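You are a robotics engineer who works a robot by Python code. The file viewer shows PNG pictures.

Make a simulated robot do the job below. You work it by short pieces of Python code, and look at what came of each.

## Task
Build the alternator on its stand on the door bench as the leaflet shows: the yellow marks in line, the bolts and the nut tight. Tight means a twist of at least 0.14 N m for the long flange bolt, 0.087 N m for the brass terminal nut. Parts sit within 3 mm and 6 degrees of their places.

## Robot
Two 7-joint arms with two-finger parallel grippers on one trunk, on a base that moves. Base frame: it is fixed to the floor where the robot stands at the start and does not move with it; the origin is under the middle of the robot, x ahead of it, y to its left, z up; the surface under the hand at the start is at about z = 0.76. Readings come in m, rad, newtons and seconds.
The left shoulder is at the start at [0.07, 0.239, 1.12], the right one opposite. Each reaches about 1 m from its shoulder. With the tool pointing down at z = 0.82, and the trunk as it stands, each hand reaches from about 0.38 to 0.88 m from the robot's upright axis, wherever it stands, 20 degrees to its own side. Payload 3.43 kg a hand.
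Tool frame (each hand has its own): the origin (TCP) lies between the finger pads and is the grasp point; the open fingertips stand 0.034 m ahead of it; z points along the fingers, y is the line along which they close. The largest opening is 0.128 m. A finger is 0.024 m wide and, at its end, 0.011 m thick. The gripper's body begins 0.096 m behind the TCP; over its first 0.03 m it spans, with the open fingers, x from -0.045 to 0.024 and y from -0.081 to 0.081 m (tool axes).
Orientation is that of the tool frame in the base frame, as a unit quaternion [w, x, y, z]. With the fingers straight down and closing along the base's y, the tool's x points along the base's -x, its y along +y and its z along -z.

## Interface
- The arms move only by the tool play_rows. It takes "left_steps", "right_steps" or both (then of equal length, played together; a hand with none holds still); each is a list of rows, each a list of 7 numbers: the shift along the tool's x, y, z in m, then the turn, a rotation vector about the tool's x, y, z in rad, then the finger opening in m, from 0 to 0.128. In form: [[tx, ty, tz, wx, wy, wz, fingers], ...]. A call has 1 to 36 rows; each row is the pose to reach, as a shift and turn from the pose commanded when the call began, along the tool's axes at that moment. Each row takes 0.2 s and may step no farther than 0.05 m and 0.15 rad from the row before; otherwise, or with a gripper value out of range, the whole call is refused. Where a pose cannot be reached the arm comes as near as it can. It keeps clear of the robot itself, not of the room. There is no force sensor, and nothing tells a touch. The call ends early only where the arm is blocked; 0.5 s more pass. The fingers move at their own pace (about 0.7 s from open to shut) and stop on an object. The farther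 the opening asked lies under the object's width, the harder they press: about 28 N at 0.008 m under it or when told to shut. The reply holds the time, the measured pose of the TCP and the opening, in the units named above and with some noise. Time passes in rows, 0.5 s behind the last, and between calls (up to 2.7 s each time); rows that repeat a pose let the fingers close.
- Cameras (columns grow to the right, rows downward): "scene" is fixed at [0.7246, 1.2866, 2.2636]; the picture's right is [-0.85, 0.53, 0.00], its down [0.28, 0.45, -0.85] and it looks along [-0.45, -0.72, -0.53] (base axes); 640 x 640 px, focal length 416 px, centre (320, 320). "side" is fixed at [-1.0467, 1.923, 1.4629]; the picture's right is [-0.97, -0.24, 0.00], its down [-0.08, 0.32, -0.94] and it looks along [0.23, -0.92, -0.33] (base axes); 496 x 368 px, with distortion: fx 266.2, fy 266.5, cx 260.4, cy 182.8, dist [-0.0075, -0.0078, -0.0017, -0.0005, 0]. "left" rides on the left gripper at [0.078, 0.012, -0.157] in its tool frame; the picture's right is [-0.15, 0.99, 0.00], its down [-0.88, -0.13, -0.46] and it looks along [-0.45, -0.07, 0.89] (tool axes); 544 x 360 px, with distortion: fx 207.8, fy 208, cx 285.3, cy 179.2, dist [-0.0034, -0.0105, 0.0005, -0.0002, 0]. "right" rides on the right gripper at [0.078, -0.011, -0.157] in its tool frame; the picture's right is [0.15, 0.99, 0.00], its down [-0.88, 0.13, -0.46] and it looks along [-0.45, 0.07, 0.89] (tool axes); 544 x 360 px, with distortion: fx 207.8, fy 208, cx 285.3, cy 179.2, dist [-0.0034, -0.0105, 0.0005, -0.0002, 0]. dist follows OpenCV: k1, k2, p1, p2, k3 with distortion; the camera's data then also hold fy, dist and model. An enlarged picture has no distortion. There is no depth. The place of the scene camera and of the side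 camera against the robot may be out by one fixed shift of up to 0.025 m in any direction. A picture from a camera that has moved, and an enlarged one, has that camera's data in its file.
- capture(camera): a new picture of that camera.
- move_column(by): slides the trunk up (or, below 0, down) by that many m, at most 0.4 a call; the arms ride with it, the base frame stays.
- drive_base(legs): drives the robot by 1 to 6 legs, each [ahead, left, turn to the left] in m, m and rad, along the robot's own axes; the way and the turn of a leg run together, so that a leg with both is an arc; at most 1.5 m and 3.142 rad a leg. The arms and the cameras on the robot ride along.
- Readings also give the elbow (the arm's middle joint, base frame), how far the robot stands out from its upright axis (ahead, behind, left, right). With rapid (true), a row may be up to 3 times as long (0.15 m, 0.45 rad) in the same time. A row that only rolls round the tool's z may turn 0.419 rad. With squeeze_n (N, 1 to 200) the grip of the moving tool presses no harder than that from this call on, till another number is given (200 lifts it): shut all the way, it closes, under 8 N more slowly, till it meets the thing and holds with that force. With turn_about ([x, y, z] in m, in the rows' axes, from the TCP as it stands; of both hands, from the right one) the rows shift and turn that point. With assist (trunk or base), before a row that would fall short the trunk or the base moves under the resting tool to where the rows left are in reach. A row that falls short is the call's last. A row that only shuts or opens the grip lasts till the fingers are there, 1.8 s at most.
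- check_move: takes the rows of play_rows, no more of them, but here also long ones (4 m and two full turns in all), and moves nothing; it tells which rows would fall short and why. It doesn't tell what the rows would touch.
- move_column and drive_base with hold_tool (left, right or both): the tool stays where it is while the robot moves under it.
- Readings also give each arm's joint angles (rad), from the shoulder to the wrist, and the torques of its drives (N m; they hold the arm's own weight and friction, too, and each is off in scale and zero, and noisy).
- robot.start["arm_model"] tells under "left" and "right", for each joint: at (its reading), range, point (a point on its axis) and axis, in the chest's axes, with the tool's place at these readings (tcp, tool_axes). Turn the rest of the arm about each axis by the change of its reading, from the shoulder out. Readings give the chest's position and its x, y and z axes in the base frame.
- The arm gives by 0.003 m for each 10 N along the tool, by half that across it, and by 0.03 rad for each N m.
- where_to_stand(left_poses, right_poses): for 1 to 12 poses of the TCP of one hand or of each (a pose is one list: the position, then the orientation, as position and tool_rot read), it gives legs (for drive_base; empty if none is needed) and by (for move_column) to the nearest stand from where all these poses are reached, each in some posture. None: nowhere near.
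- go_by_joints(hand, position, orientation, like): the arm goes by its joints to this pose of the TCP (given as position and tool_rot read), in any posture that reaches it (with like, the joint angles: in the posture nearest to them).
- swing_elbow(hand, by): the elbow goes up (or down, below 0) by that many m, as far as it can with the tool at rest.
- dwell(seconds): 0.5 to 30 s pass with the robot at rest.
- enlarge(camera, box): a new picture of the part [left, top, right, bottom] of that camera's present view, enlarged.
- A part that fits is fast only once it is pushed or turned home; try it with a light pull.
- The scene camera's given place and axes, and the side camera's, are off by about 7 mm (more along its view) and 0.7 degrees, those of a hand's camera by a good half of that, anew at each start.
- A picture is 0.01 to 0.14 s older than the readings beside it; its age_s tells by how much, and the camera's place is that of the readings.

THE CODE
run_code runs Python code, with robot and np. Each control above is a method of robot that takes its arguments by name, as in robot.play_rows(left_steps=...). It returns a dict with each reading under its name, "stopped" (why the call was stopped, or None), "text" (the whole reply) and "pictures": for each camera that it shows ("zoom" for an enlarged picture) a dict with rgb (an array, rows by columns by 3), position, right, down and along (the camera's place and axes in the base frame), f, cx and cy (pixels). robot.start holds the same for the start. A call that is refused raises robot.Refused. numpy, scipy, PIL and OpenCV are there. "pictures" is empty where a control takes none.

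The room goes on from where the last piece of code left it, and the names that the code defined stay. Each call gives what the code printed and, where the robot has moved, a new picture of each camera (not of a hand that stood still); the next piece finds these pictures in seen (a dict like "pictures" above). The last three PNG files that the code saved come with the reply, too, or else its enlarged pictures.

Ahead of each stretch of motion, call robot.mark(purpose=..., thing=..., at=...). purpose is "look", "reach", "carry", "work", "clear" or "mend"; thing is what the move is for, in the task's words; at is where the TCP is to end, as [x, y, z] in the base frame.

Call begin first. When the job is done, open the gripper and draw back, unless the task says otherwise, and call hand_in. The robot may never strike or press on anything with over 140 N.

Request:
begin()

```text
The code runs in /workdir/runs/start0.
t: 0.0
left_position: [0.5227, -0.0036, 1.1066]
left_tool_rot: [0.0, -0.001, 1.0, 0.001]
left_gripper_width: 0.128
left_joint angles: [1.772, 0.232, -1.204, 1.707, -1.307, 1.943, -1.58]
left_joint torques: [26.71, -0.31, 8.97, -2.27, 0.02, 0.0, 0.06]
left_elbow: [0.4823, 0.308, 1.2145]
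right_position: [0.4817, -0.3867, 1.0446]
right_tool_rot: [-0.001, 0.0, 1.0, 0.001]
right_gripper_width: 0.1278
right_joint angles: [1.557, 1.127, -1.061, 2.042, -1.339, 2.011, -2.176]
right_joint torques: [16.21, 1.31, 6.76, -2.56, -0.14, 0.06, 0.1]
right_elbow: [0.2788, -0.6162, 1.1332]
trunk travel left (down, up): [-0.6, 0.34]
robot x, y, heading: [0.0002, 0.0007, 0.005]
stands out: [0.584, 0.299, 0.377, 0.698]
chest position: [0.0045, -0.0025, 1.1193]
chest axes: [[1.0, 0.0, -0.0039], [0.0, 1.0, 0.0016], [0.0039, -0.0016, 1.0]]
at 0 s; pictures: scene, right, left, side
```

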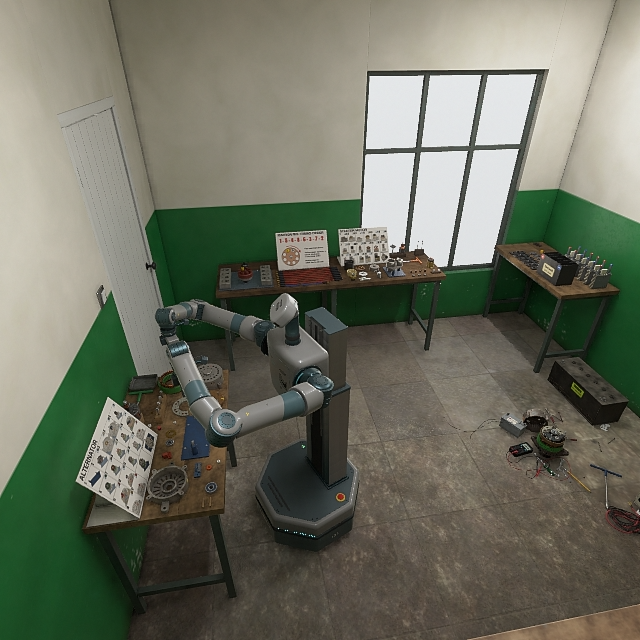

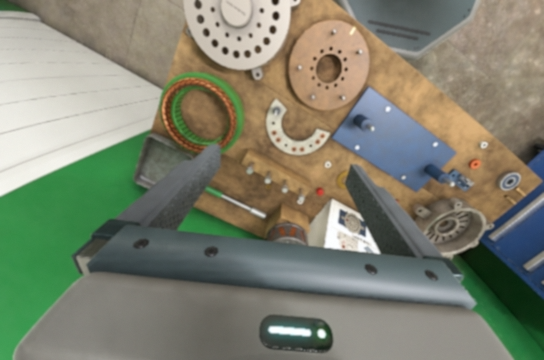

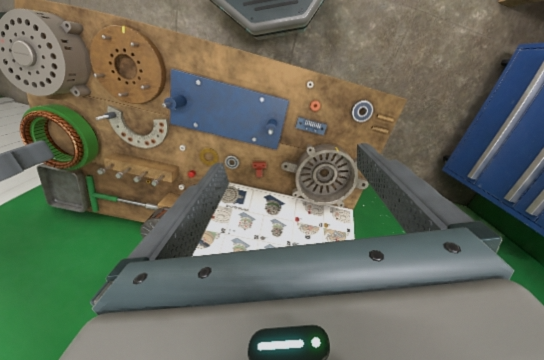

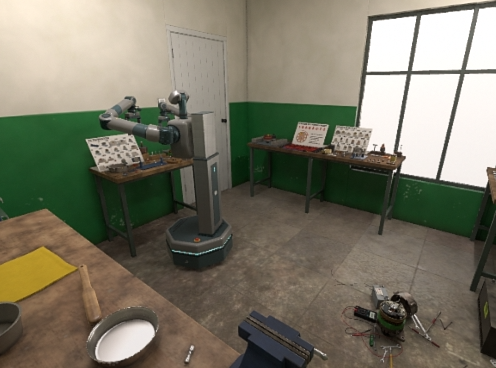

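```python
from PIL import Image
import json
print(robot.start.keys())
print(json.dumps(robot.start['arm_model'],default=str))
def save(p,name):
    Image.fromarray(np.asarray(p['rgb']).astype(np.uint8)).save(name)
r=robot.enlarge(camera='scene',box=[65,390,175,525]); p=r['pictures']['zoom']; print({k:v for k,v in p.items() if k!='rgb'},p['rgb'].shape); save(p,'a.png')
r=robot.enlarge(camera='scene',box=[115,350,245,520]); save(r['pictures']['zoom'],'b.png')
r=robot.enlarge(camera='side',box=[80,125,160,185]); save(r['pictures']['zoom'],'c.png')
```

```text
dict_keys(['stopped', 'text', 't', 'left_position', 'left_tool_rot', 'left_gripper_width', 'left_joint angles', 'left_joint torques', 'left_elbow', 'right_position', 'right_tool_rot', 'right_gripper_width', 'right_joint angles', 'right_joint torques', 'right_elbow', 'trunk travel left (down, up)', 'robot x, y, heading', 'stands out', 'chest position', 'chest axes', 'pictures', 'arm_model'])
{"left": {"at": [1.77081, 0.23126, -1.2041, 1.70711, -1.3076, 1.94273, -1.58022], "range": [[-1.15192, 2.96706], [-0.40143, 2.56563], [-2.56563, 2.56563], [0.03491, 2.51327], [-2.86234, 2.86234], [-2.00713, 2.00713], [-3.00197, 3.00197]], "point": [[0.0656, 0.165, 0.0004], [0.0656, 0.2412, 0.0002], [0.1881, 0.2707, 0.0255], [0.4784, 0.3099, 0.0975], [0.5105, 0.2131, 0.145], [0.5119, 0.0, 0.2286], [0.5123, -0.0001, 0.1736]], "axis": [[0.0, -1.0, 0.0016], [-0.2026, 0.0015, 0.9793], [-0.9532, -0.2296, -0.1968], [0.2696, -0.3504, -0.897], [-0.0062, 0.9308, -0.3655], [0.9999, 0.0094, 0.0069], [-0.0069, 0.0021, 1.0]], "slides": [false, false, false, false, false, false, false], "tcp": [0.5136, -0.0005, -0.0074], "tool_axes": [[-1.0, 0.0, -0.0069], [0.0, 1.0, -0.0021], [0.0069, -0.0021, -1.0]]}, "right": {"at": [1.55683, 1.12731, -1.06203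, 2.04238, -1.33832, 2.01079, -2.17625], "range": [[-1.15192, 2.96706], [-0.40143, 2.56563], [-2.56563, 2.56563], [0.03491, 2.51327], [-2.86234, 2.86234], [-2.00713, 2.00713], [-3.00197, 3.00197]], "point": [[0.0656, -0.1615, 0.0009], [0.0656, -0.2377, 0.001], [0.1208, -0.3538, 0.0006], [0.2753, -0.6124, 0.0154], [0.3547, -0.5528, 0.0685], [0.472, -0.3823, 0.1664], [0.4723, -0.3825, 0.1114]], "axis": [[0.0, -1.0, 0.0016], [-0.01, -0.0016, -0.9999], [0.4291, -0.9032, -0.0029], [-0.4312, -0.2077, 0.878], [0.5121, 0.7449, 0.4277], [-0.8222, 0.5691, -0.0068], [0.0067, -0.0022, -1.0]], "slides": [false, false, false, false, false, false, false], "tcp": [0.4735, -0.3829, -0.0696], "tool_axes": [[-1.0, 0.0, -0.0067], [0.0, 1.0, -0.0022], [0.0067, -0.0022, -1.0]]}}
{'position': array([0.7246, 1.2866, 2.2636]), 'right': array([-0.8479,  0.5301,  0.    ]), 'down': array([ 0.281 ,  0.4496, -0.8479]), 'along': array([-0.4494, -0.719 , -0.5302]), 'f': 1971.4, 'cx': 1268.1, 'cy': -331.9, 'age_s': 0.083} (640, 640, 3)
at 0 s; pictures: a.png, b.png, c.png
```

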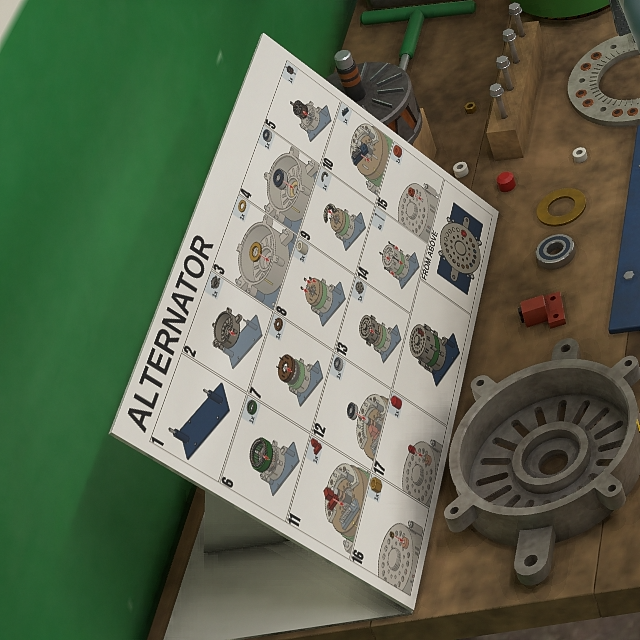

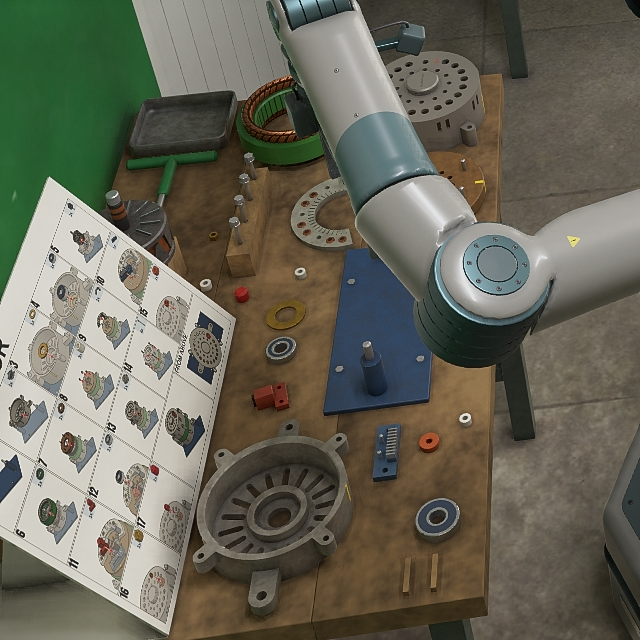

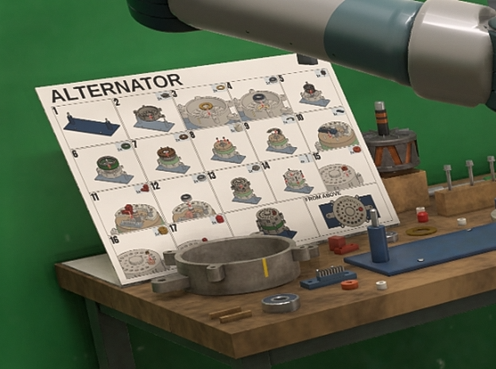

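```python
def zoom(cam,box,name=None):
    r=robot.enlarge(camera=cam,box=[int(b) for b in box]); p=r['pictures']['zoom']
    if name: save(p,name)
    return p
p=zoom('left',[185,180,285,262],'a.png'); print({k:v for k,v in p.items() if k!='rgb'},p['rgb'].shape)
p=zoom('left',[265,180,365,262],'b.png')
p=zoom('left',[0,0,410,270],'c.png')
```

```text
{'position': array([0.4458, 0.0075, 1.2643]), 'right': array([1.464e-01, 9.892e-01, 5.000e-04]), 'down': array([ 0.8815, -0.1307,  0.4538]), 'along': array([ 0.449 , -0.066 , -0.8911]), 'f': 907.8, 'cx': 492.1, 'cy': -3.6, 'age_s': 0.036} (358, 544, 3)
at 0 s; pictures: a.png, b.png, c.png
```

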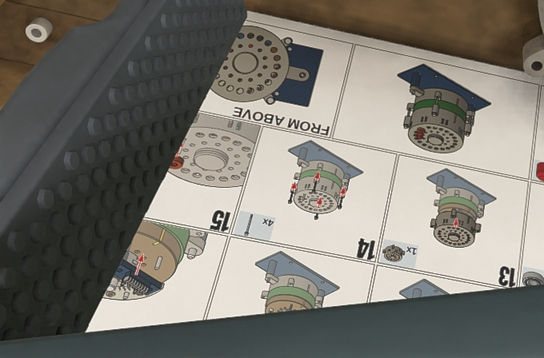

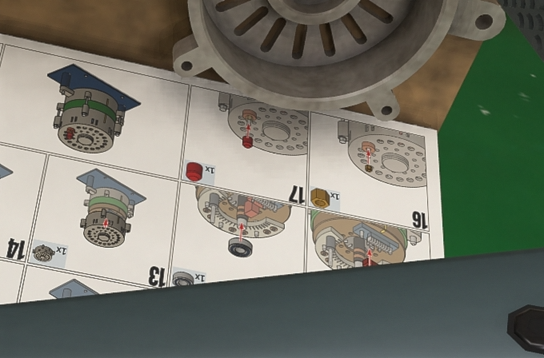

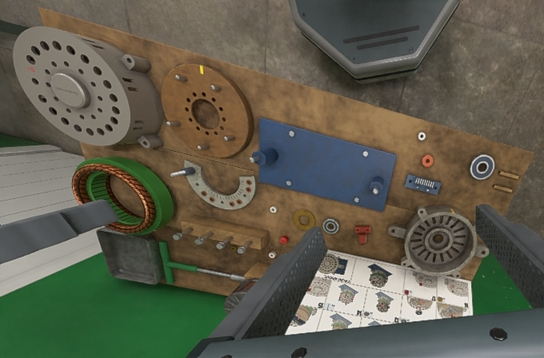

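```python
import cv2
ps=[zoom('scene',[70,392,176,498]), zoom('scene',[70,420,176,526])]
def P(p):
    R=np.array([p['right'],p['down'],p['along']]); K=np.array([[p['f'],0,p['cx']],[0,p['f'],p['cy']],[0,0,1]])
    return K,R,np.array(p['position'])
def proj(p,X):
    K,R,C=P(p); X=np.atleast_2d(X); x=(K@R@(X-C).T).T; return x[:,:2]/x[:,2:]
def ray(p,uv):
    K,R,C=P(p); d=R.T@np.linalg.inv(K)@np.array([uv[0],uv[1],1.]); return C,d/np.linalg.norm(d)
def onz(p,uv,z):
    C,d=ray(p,uv); return C+d*(z-C[2])/d[2]
p0=zoom('scene',[65,390,175,525])
corn=np.array([[110,434],[263,33],[498,211],[413,613]],float)
W,H=1800,1350
out=np.zeros((H,W,3),np.float32);cnt=np.zeros((H,W,1),np.float32)
for p in ps:
    K0=P(p0)[0];K1=P(p)[0]
    c=(K1@np.linalg.inv(K0)@np.c_[corn,np.ones(4)].T).T[:,:2]
    Hm=cv2.getPerspectiveTransform(c.astype(np.float32),np.array([[0,0],[W,0],[W,H],[0,H]],np.float32))
    w=cv2.warpPerspective(p['rgb'],Hm,(W,H),flags=cv2.INTER_CUBIC); m=cv2.warpPerspective(np.ones(p['rgb'].shape[:2],np.float32),Hm,(W,H))[...,None]>0.99
    out+=w*m;cnt+=m
leaf=(out/np.maximum(cnt,1)).astype(np.uint8)
Image.fromarray(leaf).save('a.png')
```

```text
at 0 s; pictures: a.png
```

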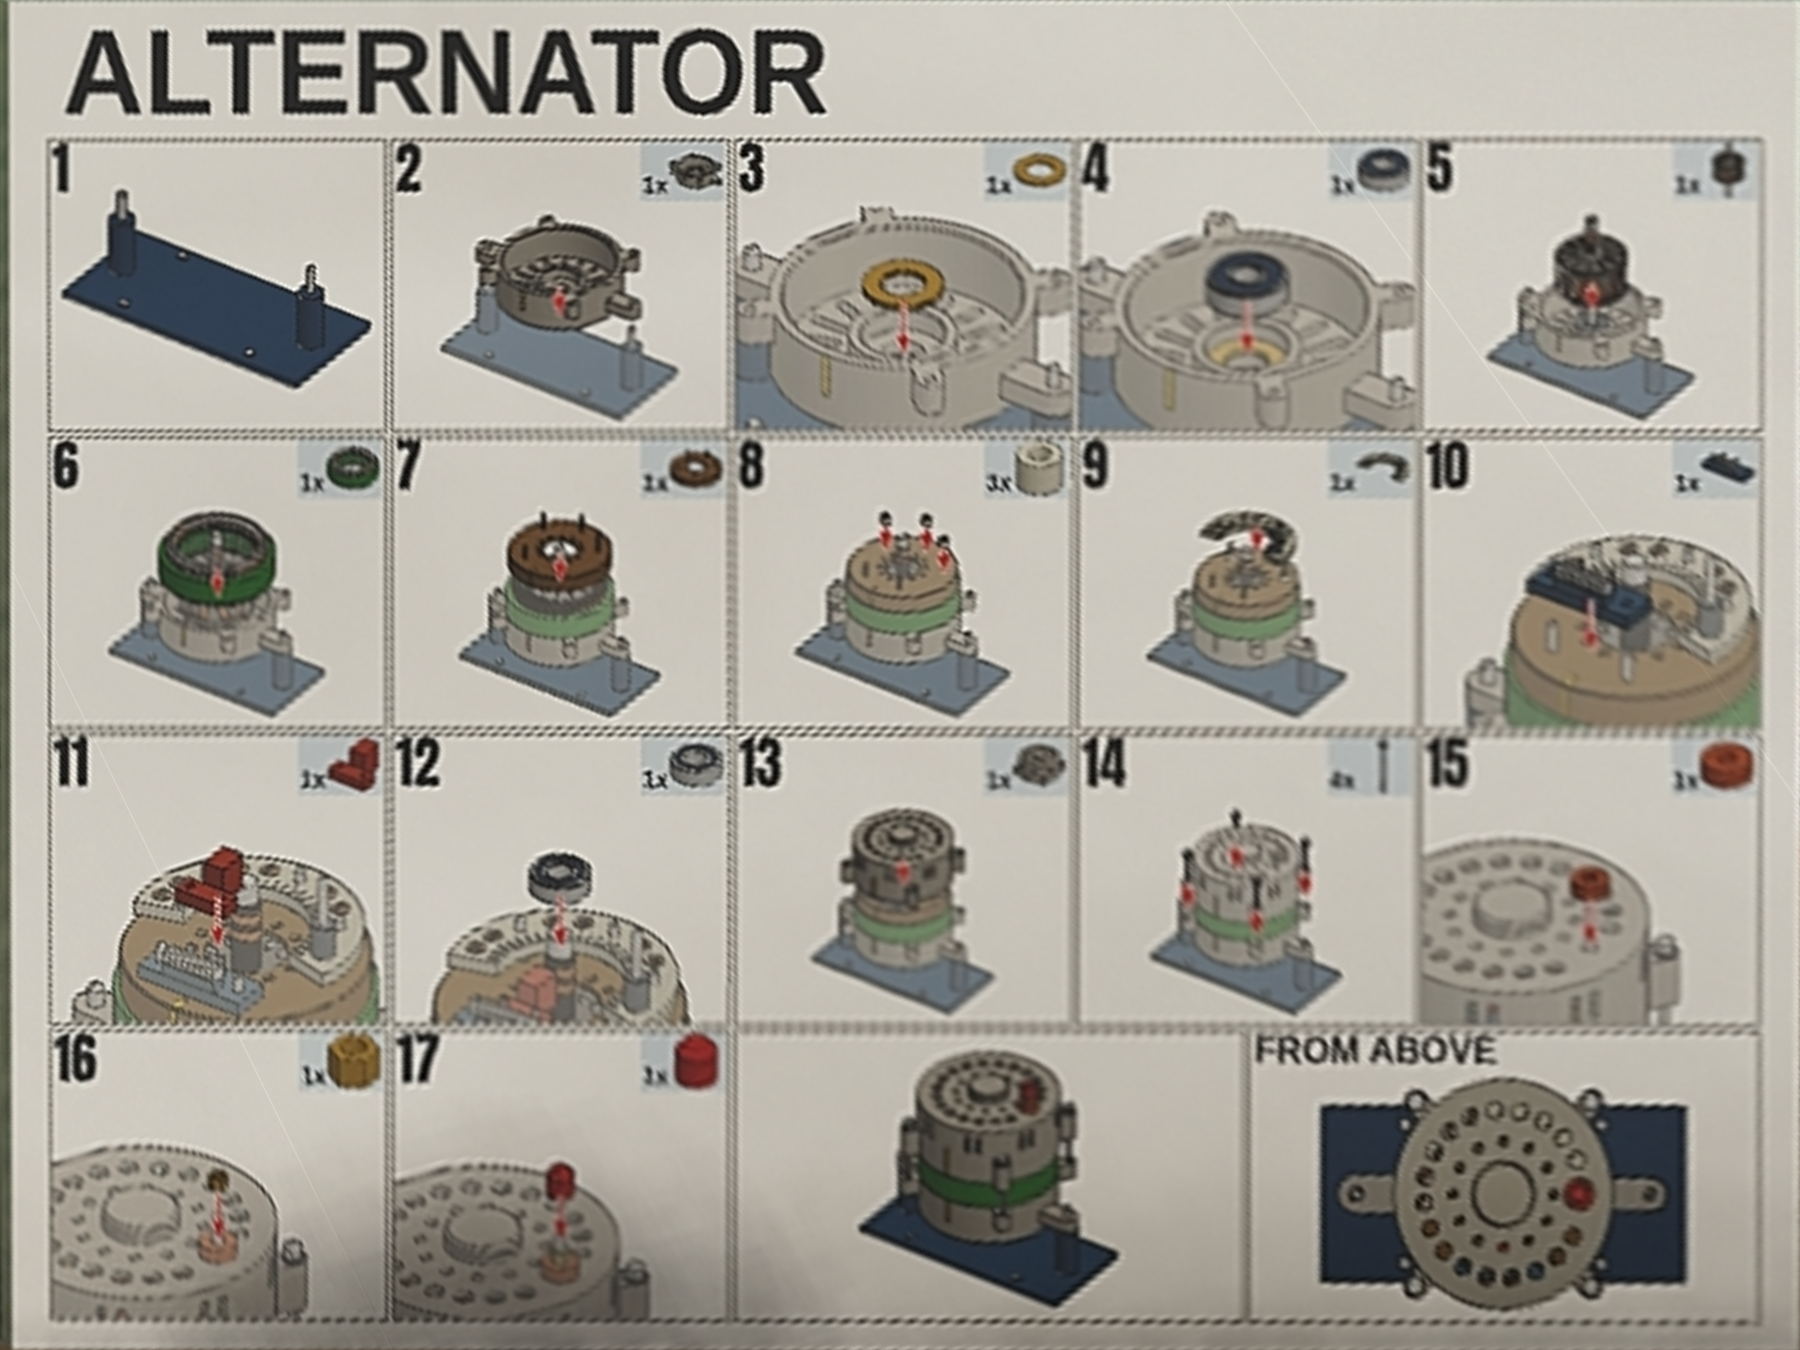

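```python
import time
def mosaic(cam,box,scale=6,tile=None):
    # stitched undistorted high-res picture in the camera's own pinhole frame
    l,t,r_,b=box
    W0,H0={'left':(544,360),'right':(544,360),'scene':(640,640),'side':(496,368)}[cam]
    tw,th=int(W0/scale),int(H0/scale)
    tiles=[]
    nx=int(np.ceil((r_-l-tw)/(tw*0.85)))+1 if r_-l>tw else 1
    ny=int(np.ceil((b-t-th)/(th*0.85)))+1 if b-t>th else 1
    for y in (np.linspace(t,b-th,ny) if ny>1 else [min(max((t+b-th)/2,0),H0-th)]):
        for x in (np.linspace(l,r_-tw,nx) if nx>1 else [min(max((l+r_-tw)/2,0),W0-tw)]):
            tiles.append(zoom(cam,[round(x),round(y),round(x)+tw,round(y)+th]))
    f=tiles[0]['f']
    # extents in normalized coords
    ex=np.array([[(-p['cx'])/p['f'],(-p['cy'])/p['f'],(p['rgb'].shape[1]-p['cx'])/p['f'],(p['rgb'].shape[0]-p['cy'])/p['f']] for p in tiles])
    x0,y0,x1,y1=ex[:,0].min(),ex[:,1].min(),ex[:,2].max(),ex[:,3].max()
    W,H=int((x1-x0)*f),int((y1-y0)*f)
    q=dict(tiles[0]); q['cx']=-x0*f; q['cy']=-y0*f
    acc=np.zeros((H,W,3),np.float32); cnt=np.zeros((H,W,1),np.float32)
    for p in tiles:
        s=f/p['f']; M=np.array([[s,0,q['cx']-s*p['cx']],[0,s,q['cy']-s*p['cy']]])
        h,w=p['rgb'].shape[:2]
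        wy=np.minimum(np.arange(h),np.arange(h)[::-1])[:,None]; wx=np.minimum(np.arange(w),np.arange(w)[::-1])[None]
        wt=np.clip(np.minimum(wx,wy)-1,0,20).astype(np.float32)
        a=cv2.warpAffine(p['rgb'].astype(np.float32),M,(W,H),flags=cv2.INTER_CUBIC,borderMode=cv2.BORDER_REPLICATE); m=cv2.warpAffine(wt,M,(W,H))[...,None]
        acc+=a*m;cnt+=m
    q['rgb']=np.clip(acc/np.maximum(cnt,1e-3),0,255).astype(np.uint8)
    return q
t0=time.time()
L0=mosaic('left',[0,0,410,260]); print(time.time()-t0,L0['rgb'].shape)
def crop(p,box,name=None,s=1.0):
    l,t,r_,b=[int(v) for v in box]; l=max(l,0);t=max(t,0)
    q=dict(p); im=p['rgb'][t:b,l:r_]
    if s!=1: im=cv2.resize(im,None,fx=s,fy=s,interpolation=cv2.INTER_CUBIC)
    q['rgb']=im; q['f']=p['f']*s; q['cx']=(p['cx']-l+0.5)*s-0.5; q['cy']=(p['cy']-t+0.5)*s-0.5
    if name: save(q,name)
    return q
crop(L0,[0,0,1300,1500],'a.png'); crop(L0,[1000,300,2500,1550],'b.png')
print({k:v for k,v in L0.items() if k!='rgb'})
```

```text
14.30437445640564 (1186, 1836, 3)
{'position': array([0.4458, 0.0075, 1.2643]), 'right': array([1.464e-01, 9.892e-01, 5.000e-04]), 'down': array([ 0.8815, -0.1307,  0.4538]), 'along': array([ 0.449 , -0.066 , -0.8911]), 'f': 818.2, 'cx': np.float64(1329.3), 'cy': np.float64(837.1), 'age_s': 0.036}
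at 0 s; pictures: a.png, b.png
```

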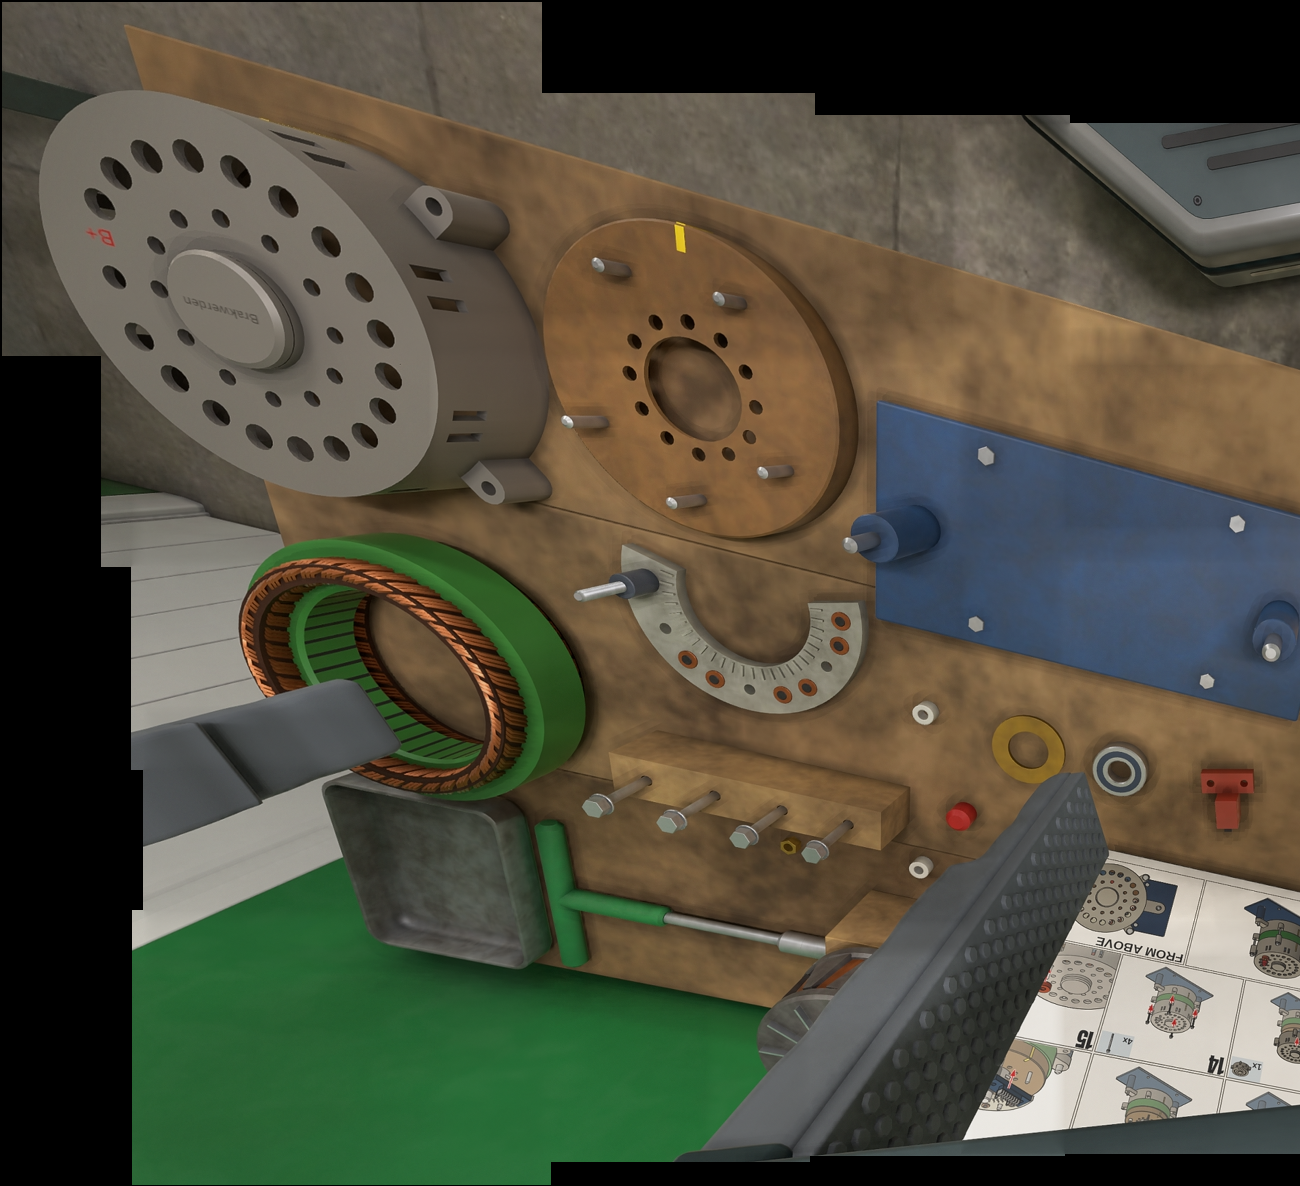

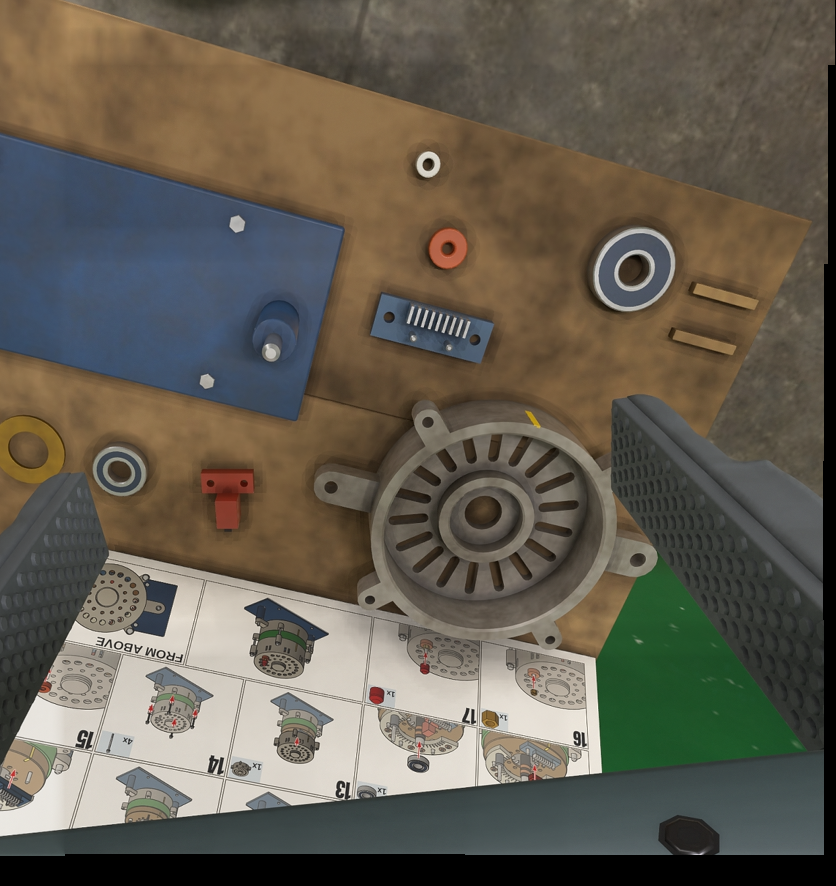

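```python
def mosaic(cam,box,scale=6,fout=None):
    l,t,r_,b=box
    W0,H0={'left':(544,360),'right':(544,360),'scene':(640,640),'side':(496,368)}[cam]
    tw,th=int(W0/scale),int(H0/scale)
    tiles=[]
    nx=int(np.ceil((r_-l-tw)/(tw*0.85)))+1 if r_-l>tw else 1
    ny=int(np.ceil((b-t-th)/(th*0.85)))+1 if b-t>th else 1
    for y in (np.linspace(t,b-th,ny) if ny>1 else [min(max((t+b-th)/2,0),H0-th)]):
        for x in (np.linspace(l,r_-tw,nx) if nx>1 else [min(max((l+r_-tw)/2,0),W0-tw)]):
            tiles.append(zoom(cam,[round(x),round(y),round(x)+tw,round(y)+th]))
    f=fout or max(p['f'] for p in tiles)
    ex=np.array([[(-p['cx'])/p['f'],(-p['cy'])/p['f'],(p['rgb'].shape[1]-p['cx'])/p['f'],(p['rgb'].shape[0]-p['cy'])/p['f']] for p in tiles])
    x0,y0,x1,y1=ex[:,0].min(),ex[:,1].min(),ex[:,2].max(),ex[:,3].max()
    W,H=int((x1-x0)*f),int((y1-y0)*f)
    q=dict(tiles[0]); q['f']=f; q['cx']=-x0*f; q['cy']=-y0*f
    for k in ('position','right','down','along'): q[k]=np.mean([p[k] for p in tiles],0)
    acc=np.zeros((H,W,3),np.float32); cnt=np.zeros((H,W,1),np.float32)
    for p in tiles:
        s=f/p['f']; M=np.array([[s,0,q['cx']-s*p['cx']],[0,s,q['cy']-s*p['cy']]])
        h,w=p['rgb'].shape[:2]
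        wy=np.minimum(np.arange(h),np.arange(h)[::-1])[:,None]; wx=np.minimum(np.arange(w),np.arange(w)[::-1])[None]
        wt=np.clip(np.minimum(wx,wy)-1,0,20).astype(np.float32)
        a=cv2.warpAffine(p['rgb'].astype(np.float32),M,(W,H),flags=cv2.INTER_CUBIC,borderMode=cv2.BORDER_REPLICATE); m=cv2.warpAffine(wt,M,(W,H))[...,None]
        acc+=a*m;cnt+=m
    q['rgb']=np.clip(acc/np.maximum(cnt,1e-3),0,255).astype(np.uint8)
    q['cam']=cam
    return q
L0=mosaic('left',[0,0,410,260]); R0=mosaic('right',[125,0,544,260])
S0=mosaic('scene',[70,345,240,535]); D0=mosaic('side',[80,125,200,195])
for q in (L0,R0,S0,D0): print(q['rgb'].shape,q['f'],q['position'])
crop(R0,[0,0,1500,1600],'a.png');crop(R0,[1200,300,2700,1600],'b.png'); save(S0,'c.png')
```

```text
(1798, 2785, 3) 1241.0 [0.4458 0.0075 1.2643]
(1690, 2703, 3) 1241.0 [ 0.4037 -0.398   1.2009]
(1147, 1026, 3) 2510.7 [0.7246 1.2866 2.2636]
(425, 728, 3) 1603.7 [-1.0467  1.923   1.4629]
at 0 s; pictures: a.png, b.png, c.png
```

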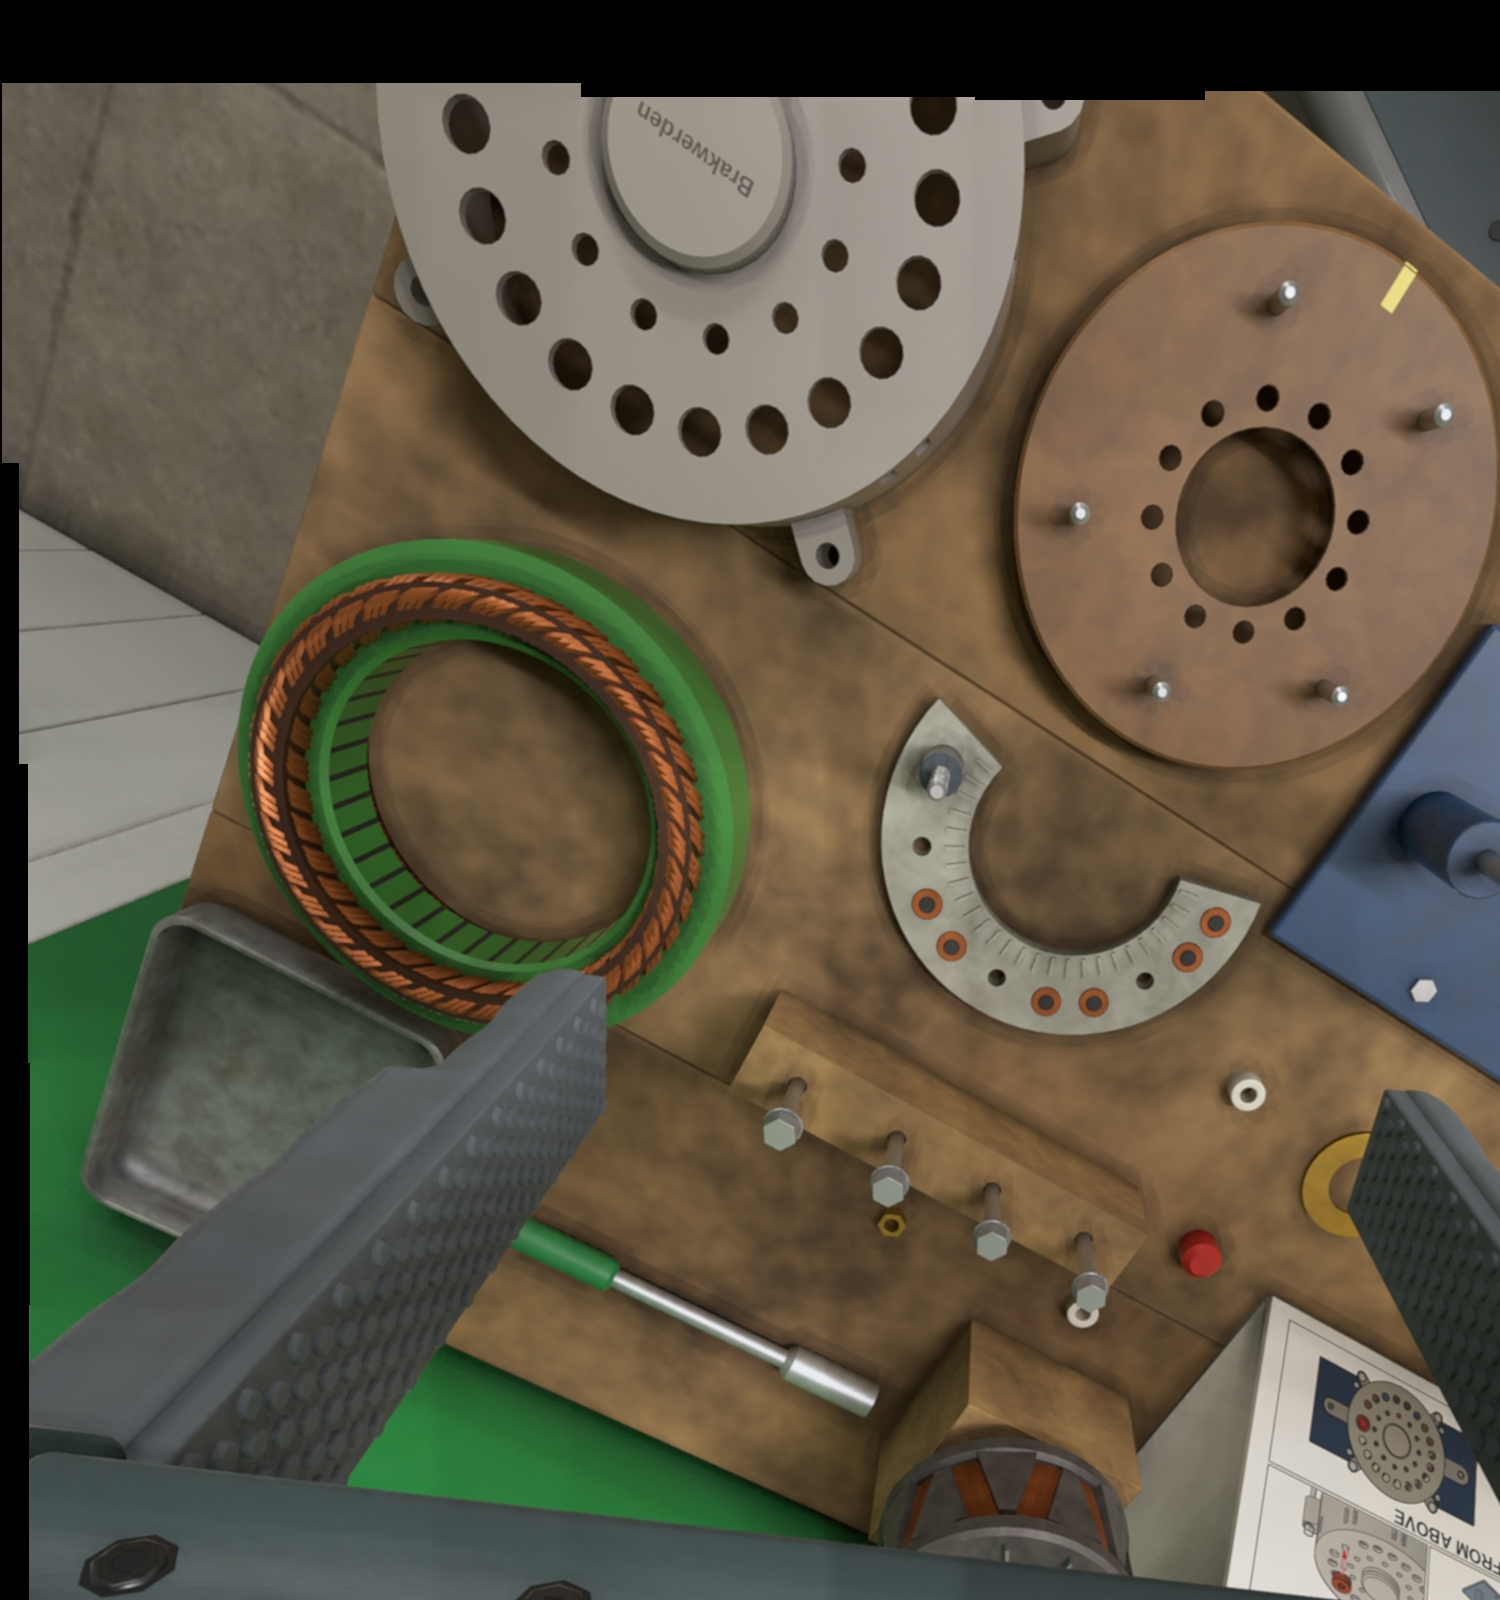

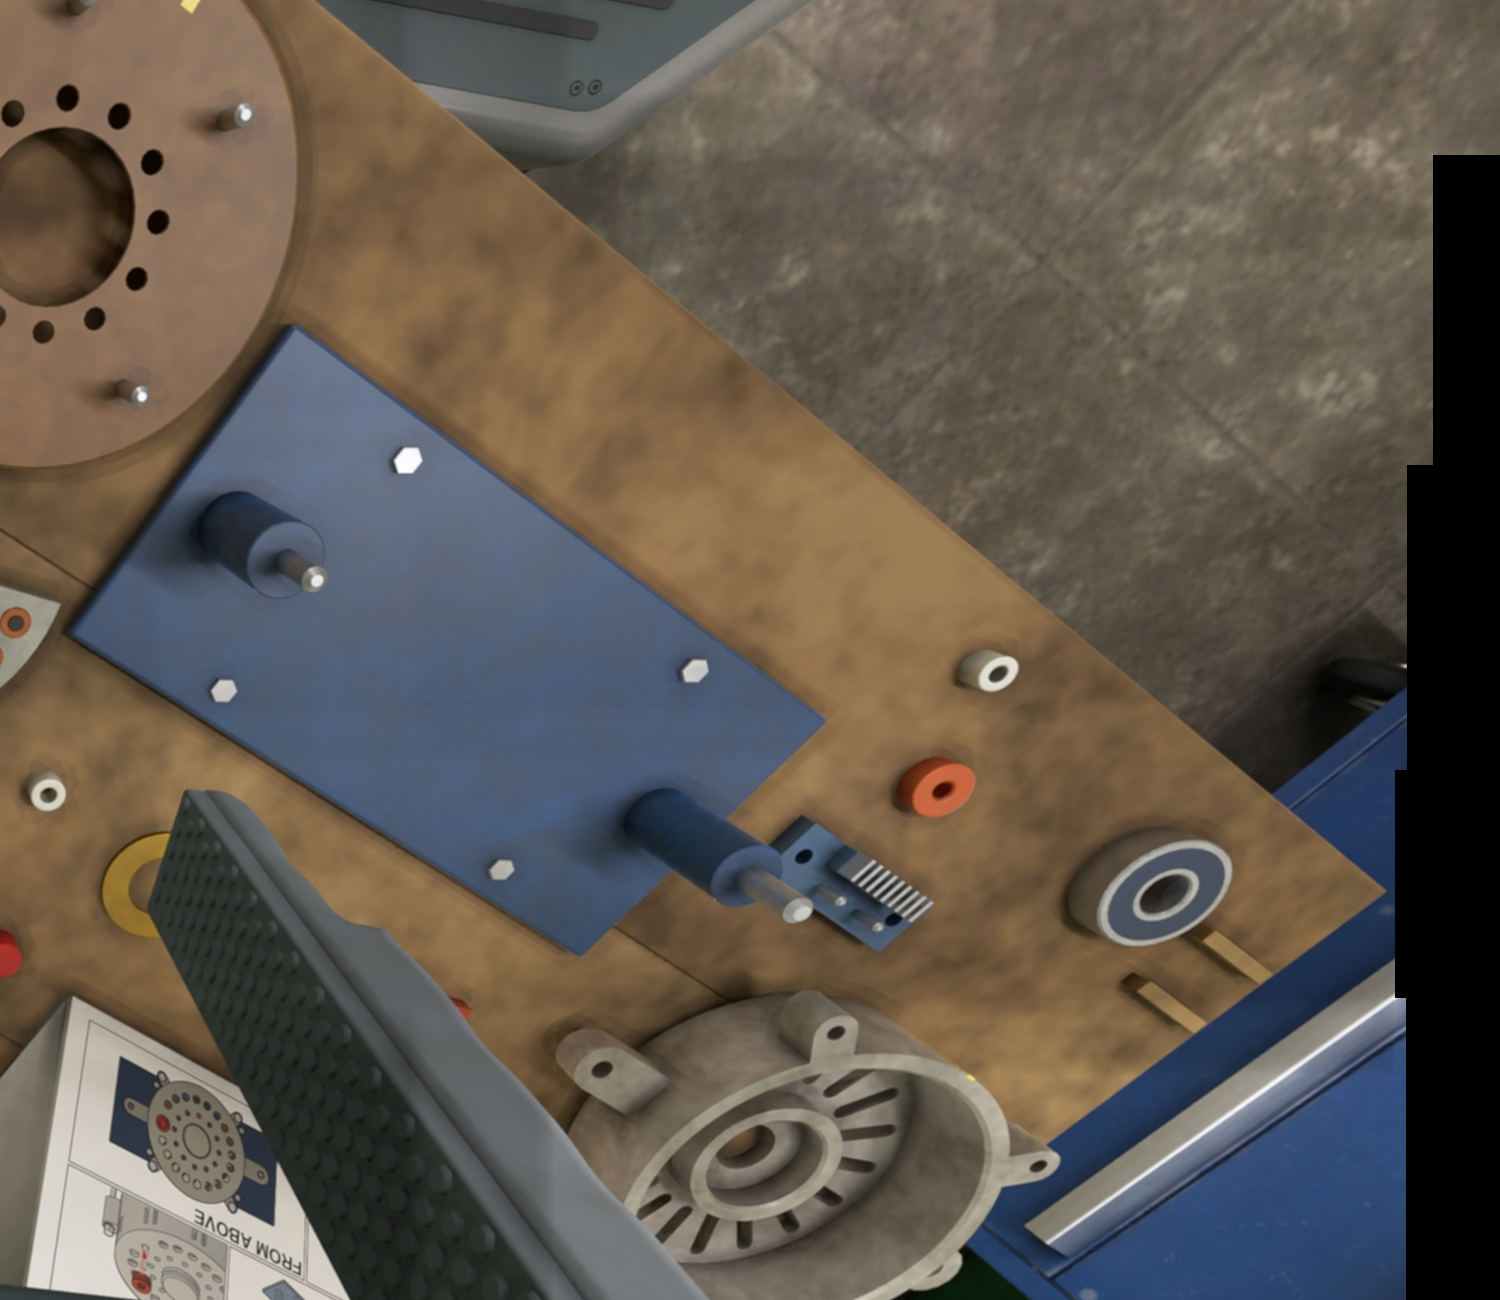

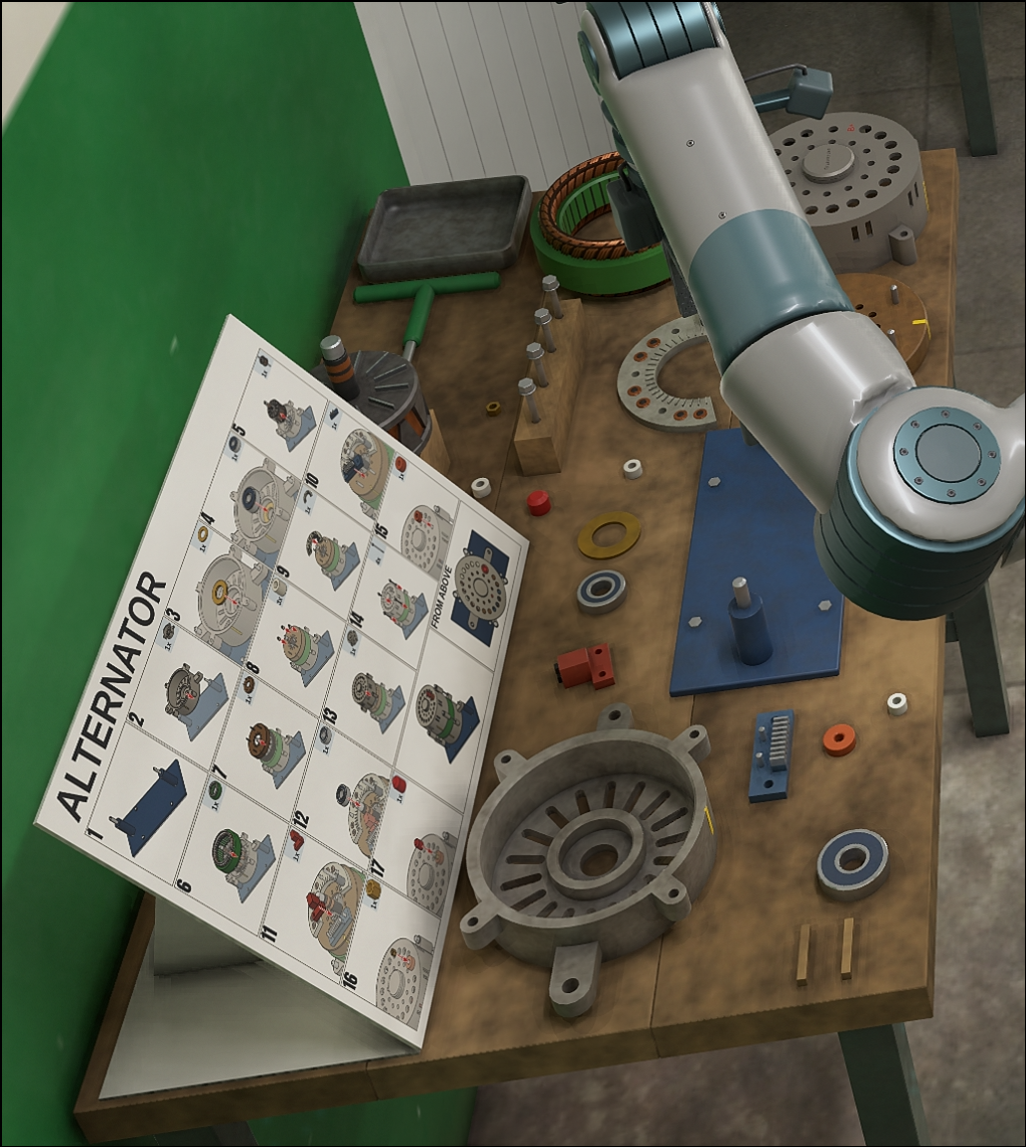

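```python
for i in range(4):
    r=robot.capture(camera='left'); p=r['pictures']['left']
    print(r.get('t'),r.get('left_position'),r.get('left_tool_rot'),p['position'],p['right'],p['down'],p['along'],p['age_s'])
print(r.keys()); print(r['text']); print({k:v for k,v in p.items() if k!='rgb'})
def ortho(p,z,xr,yr,res=0.0005,name=None,grid=None):
    # rows: x from high to low ; cols: y from high to low  (as seen from the robot, from above)
    xs=np.arange(xr[1],xr[0],-res); ys=np.arange(yr[1],yr[0],-res)
    Y,X=np.meshgrid(ys,xs)
    uv=proj(p,np.c_[X.ravel(),Y.ravel(),np.full(X.size,z)]).reshape(X.shape+(2,)).astype(np.float32)
    im=cv2.remap(p['rgb'],uv[...,0],uv[...,1],cv2.INTER_CUBIC)
    if grid:
        for gx in np.arange(np.ceil(xr[0]/grid)*grid,xr[1],grid):
            v=int(round((xr[1]-gx)/res)); cv2.line(im,(0,v),(12,v),(0,255,255),1); cv2.putText(im,'%.3f'%gx,(14,v+4),0,0.4,(0,255,255),1)
        for gy in np.arange(np.ceil(yr[0]/grid)*grid,yr[1],grid):
            u=int(round((yr[1]-gy)/res)); cv2.line(im,(u,0),(u,12),(0,255,255),1); cv2.putText(im,'%.3f'%gy,(u-20,25),0,0.4,(0,255,255),1)
    if name: Image.fromarray(im).save(name)
    return im
ortho(L0,0.76,(0.30,0.90),(-0.65,0.35),0.0006,'a.png',0.05)
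ortho(R0,0.76,(0.30,0.90),(-0.65,0.35),0.0006,'b.png',0.05)
ortho(S0,0.76,(0.30,0.90),(-0.65,0.35),0.0006,'c.png',0.05);
```

```text
None None None [0.4458 0.0075 1.2643] [1.464e-01 9.892e-01 5.000e-04] [ 0.8815 -0.1307  0.4538] [ 0.449  -0.066  -0.8911] 0.036
None None None [0.4458 0.0075 1.2643] [1.464e-01 9.892e-01 5.000e-04] [ 0.8815 -0.1307  0.4538] [ 0.449  -0.066  -0.8911] 0.036
None None None [0.4458 0.0075 1.2643] [1.464e-01 9.892e-01 5.000e-04] [ 0.8815 -0.1307  0.4538] [ 0.449  -0.066  -0.8911] 0.036
None None None [0.4458 0.0075 1.2643] [1.464e-01 9.892e-01 5.000e-04] [ 0.8815 -0.1307  0.4538] [ 0.449  -0.066  -0.8911] 0.036
dict_keys(['stopped', 'text', 'taken', 'pictures'])
taken
{'position': array([0.4458, 0.0075, 1.2643]), 'right': array([1.464e-01, 9.892e-01, 5.000e-04]), 'down': array([ 0.8815, -0.1307,  0.4538]), 'along': array([ 0.449 , -0.066 , -0.8911]), 'f': 207.8, 'cx': 285.3, 'cy': 179.2, 'fy': 208.0, 'dist': array([-0.0034, -0.0105,  0.0005, -0.0002,  0.    ]), 'model': 'radial', 'age_s': 0.036}
at 0 s; pictures: a.png, b.png, c.png
```

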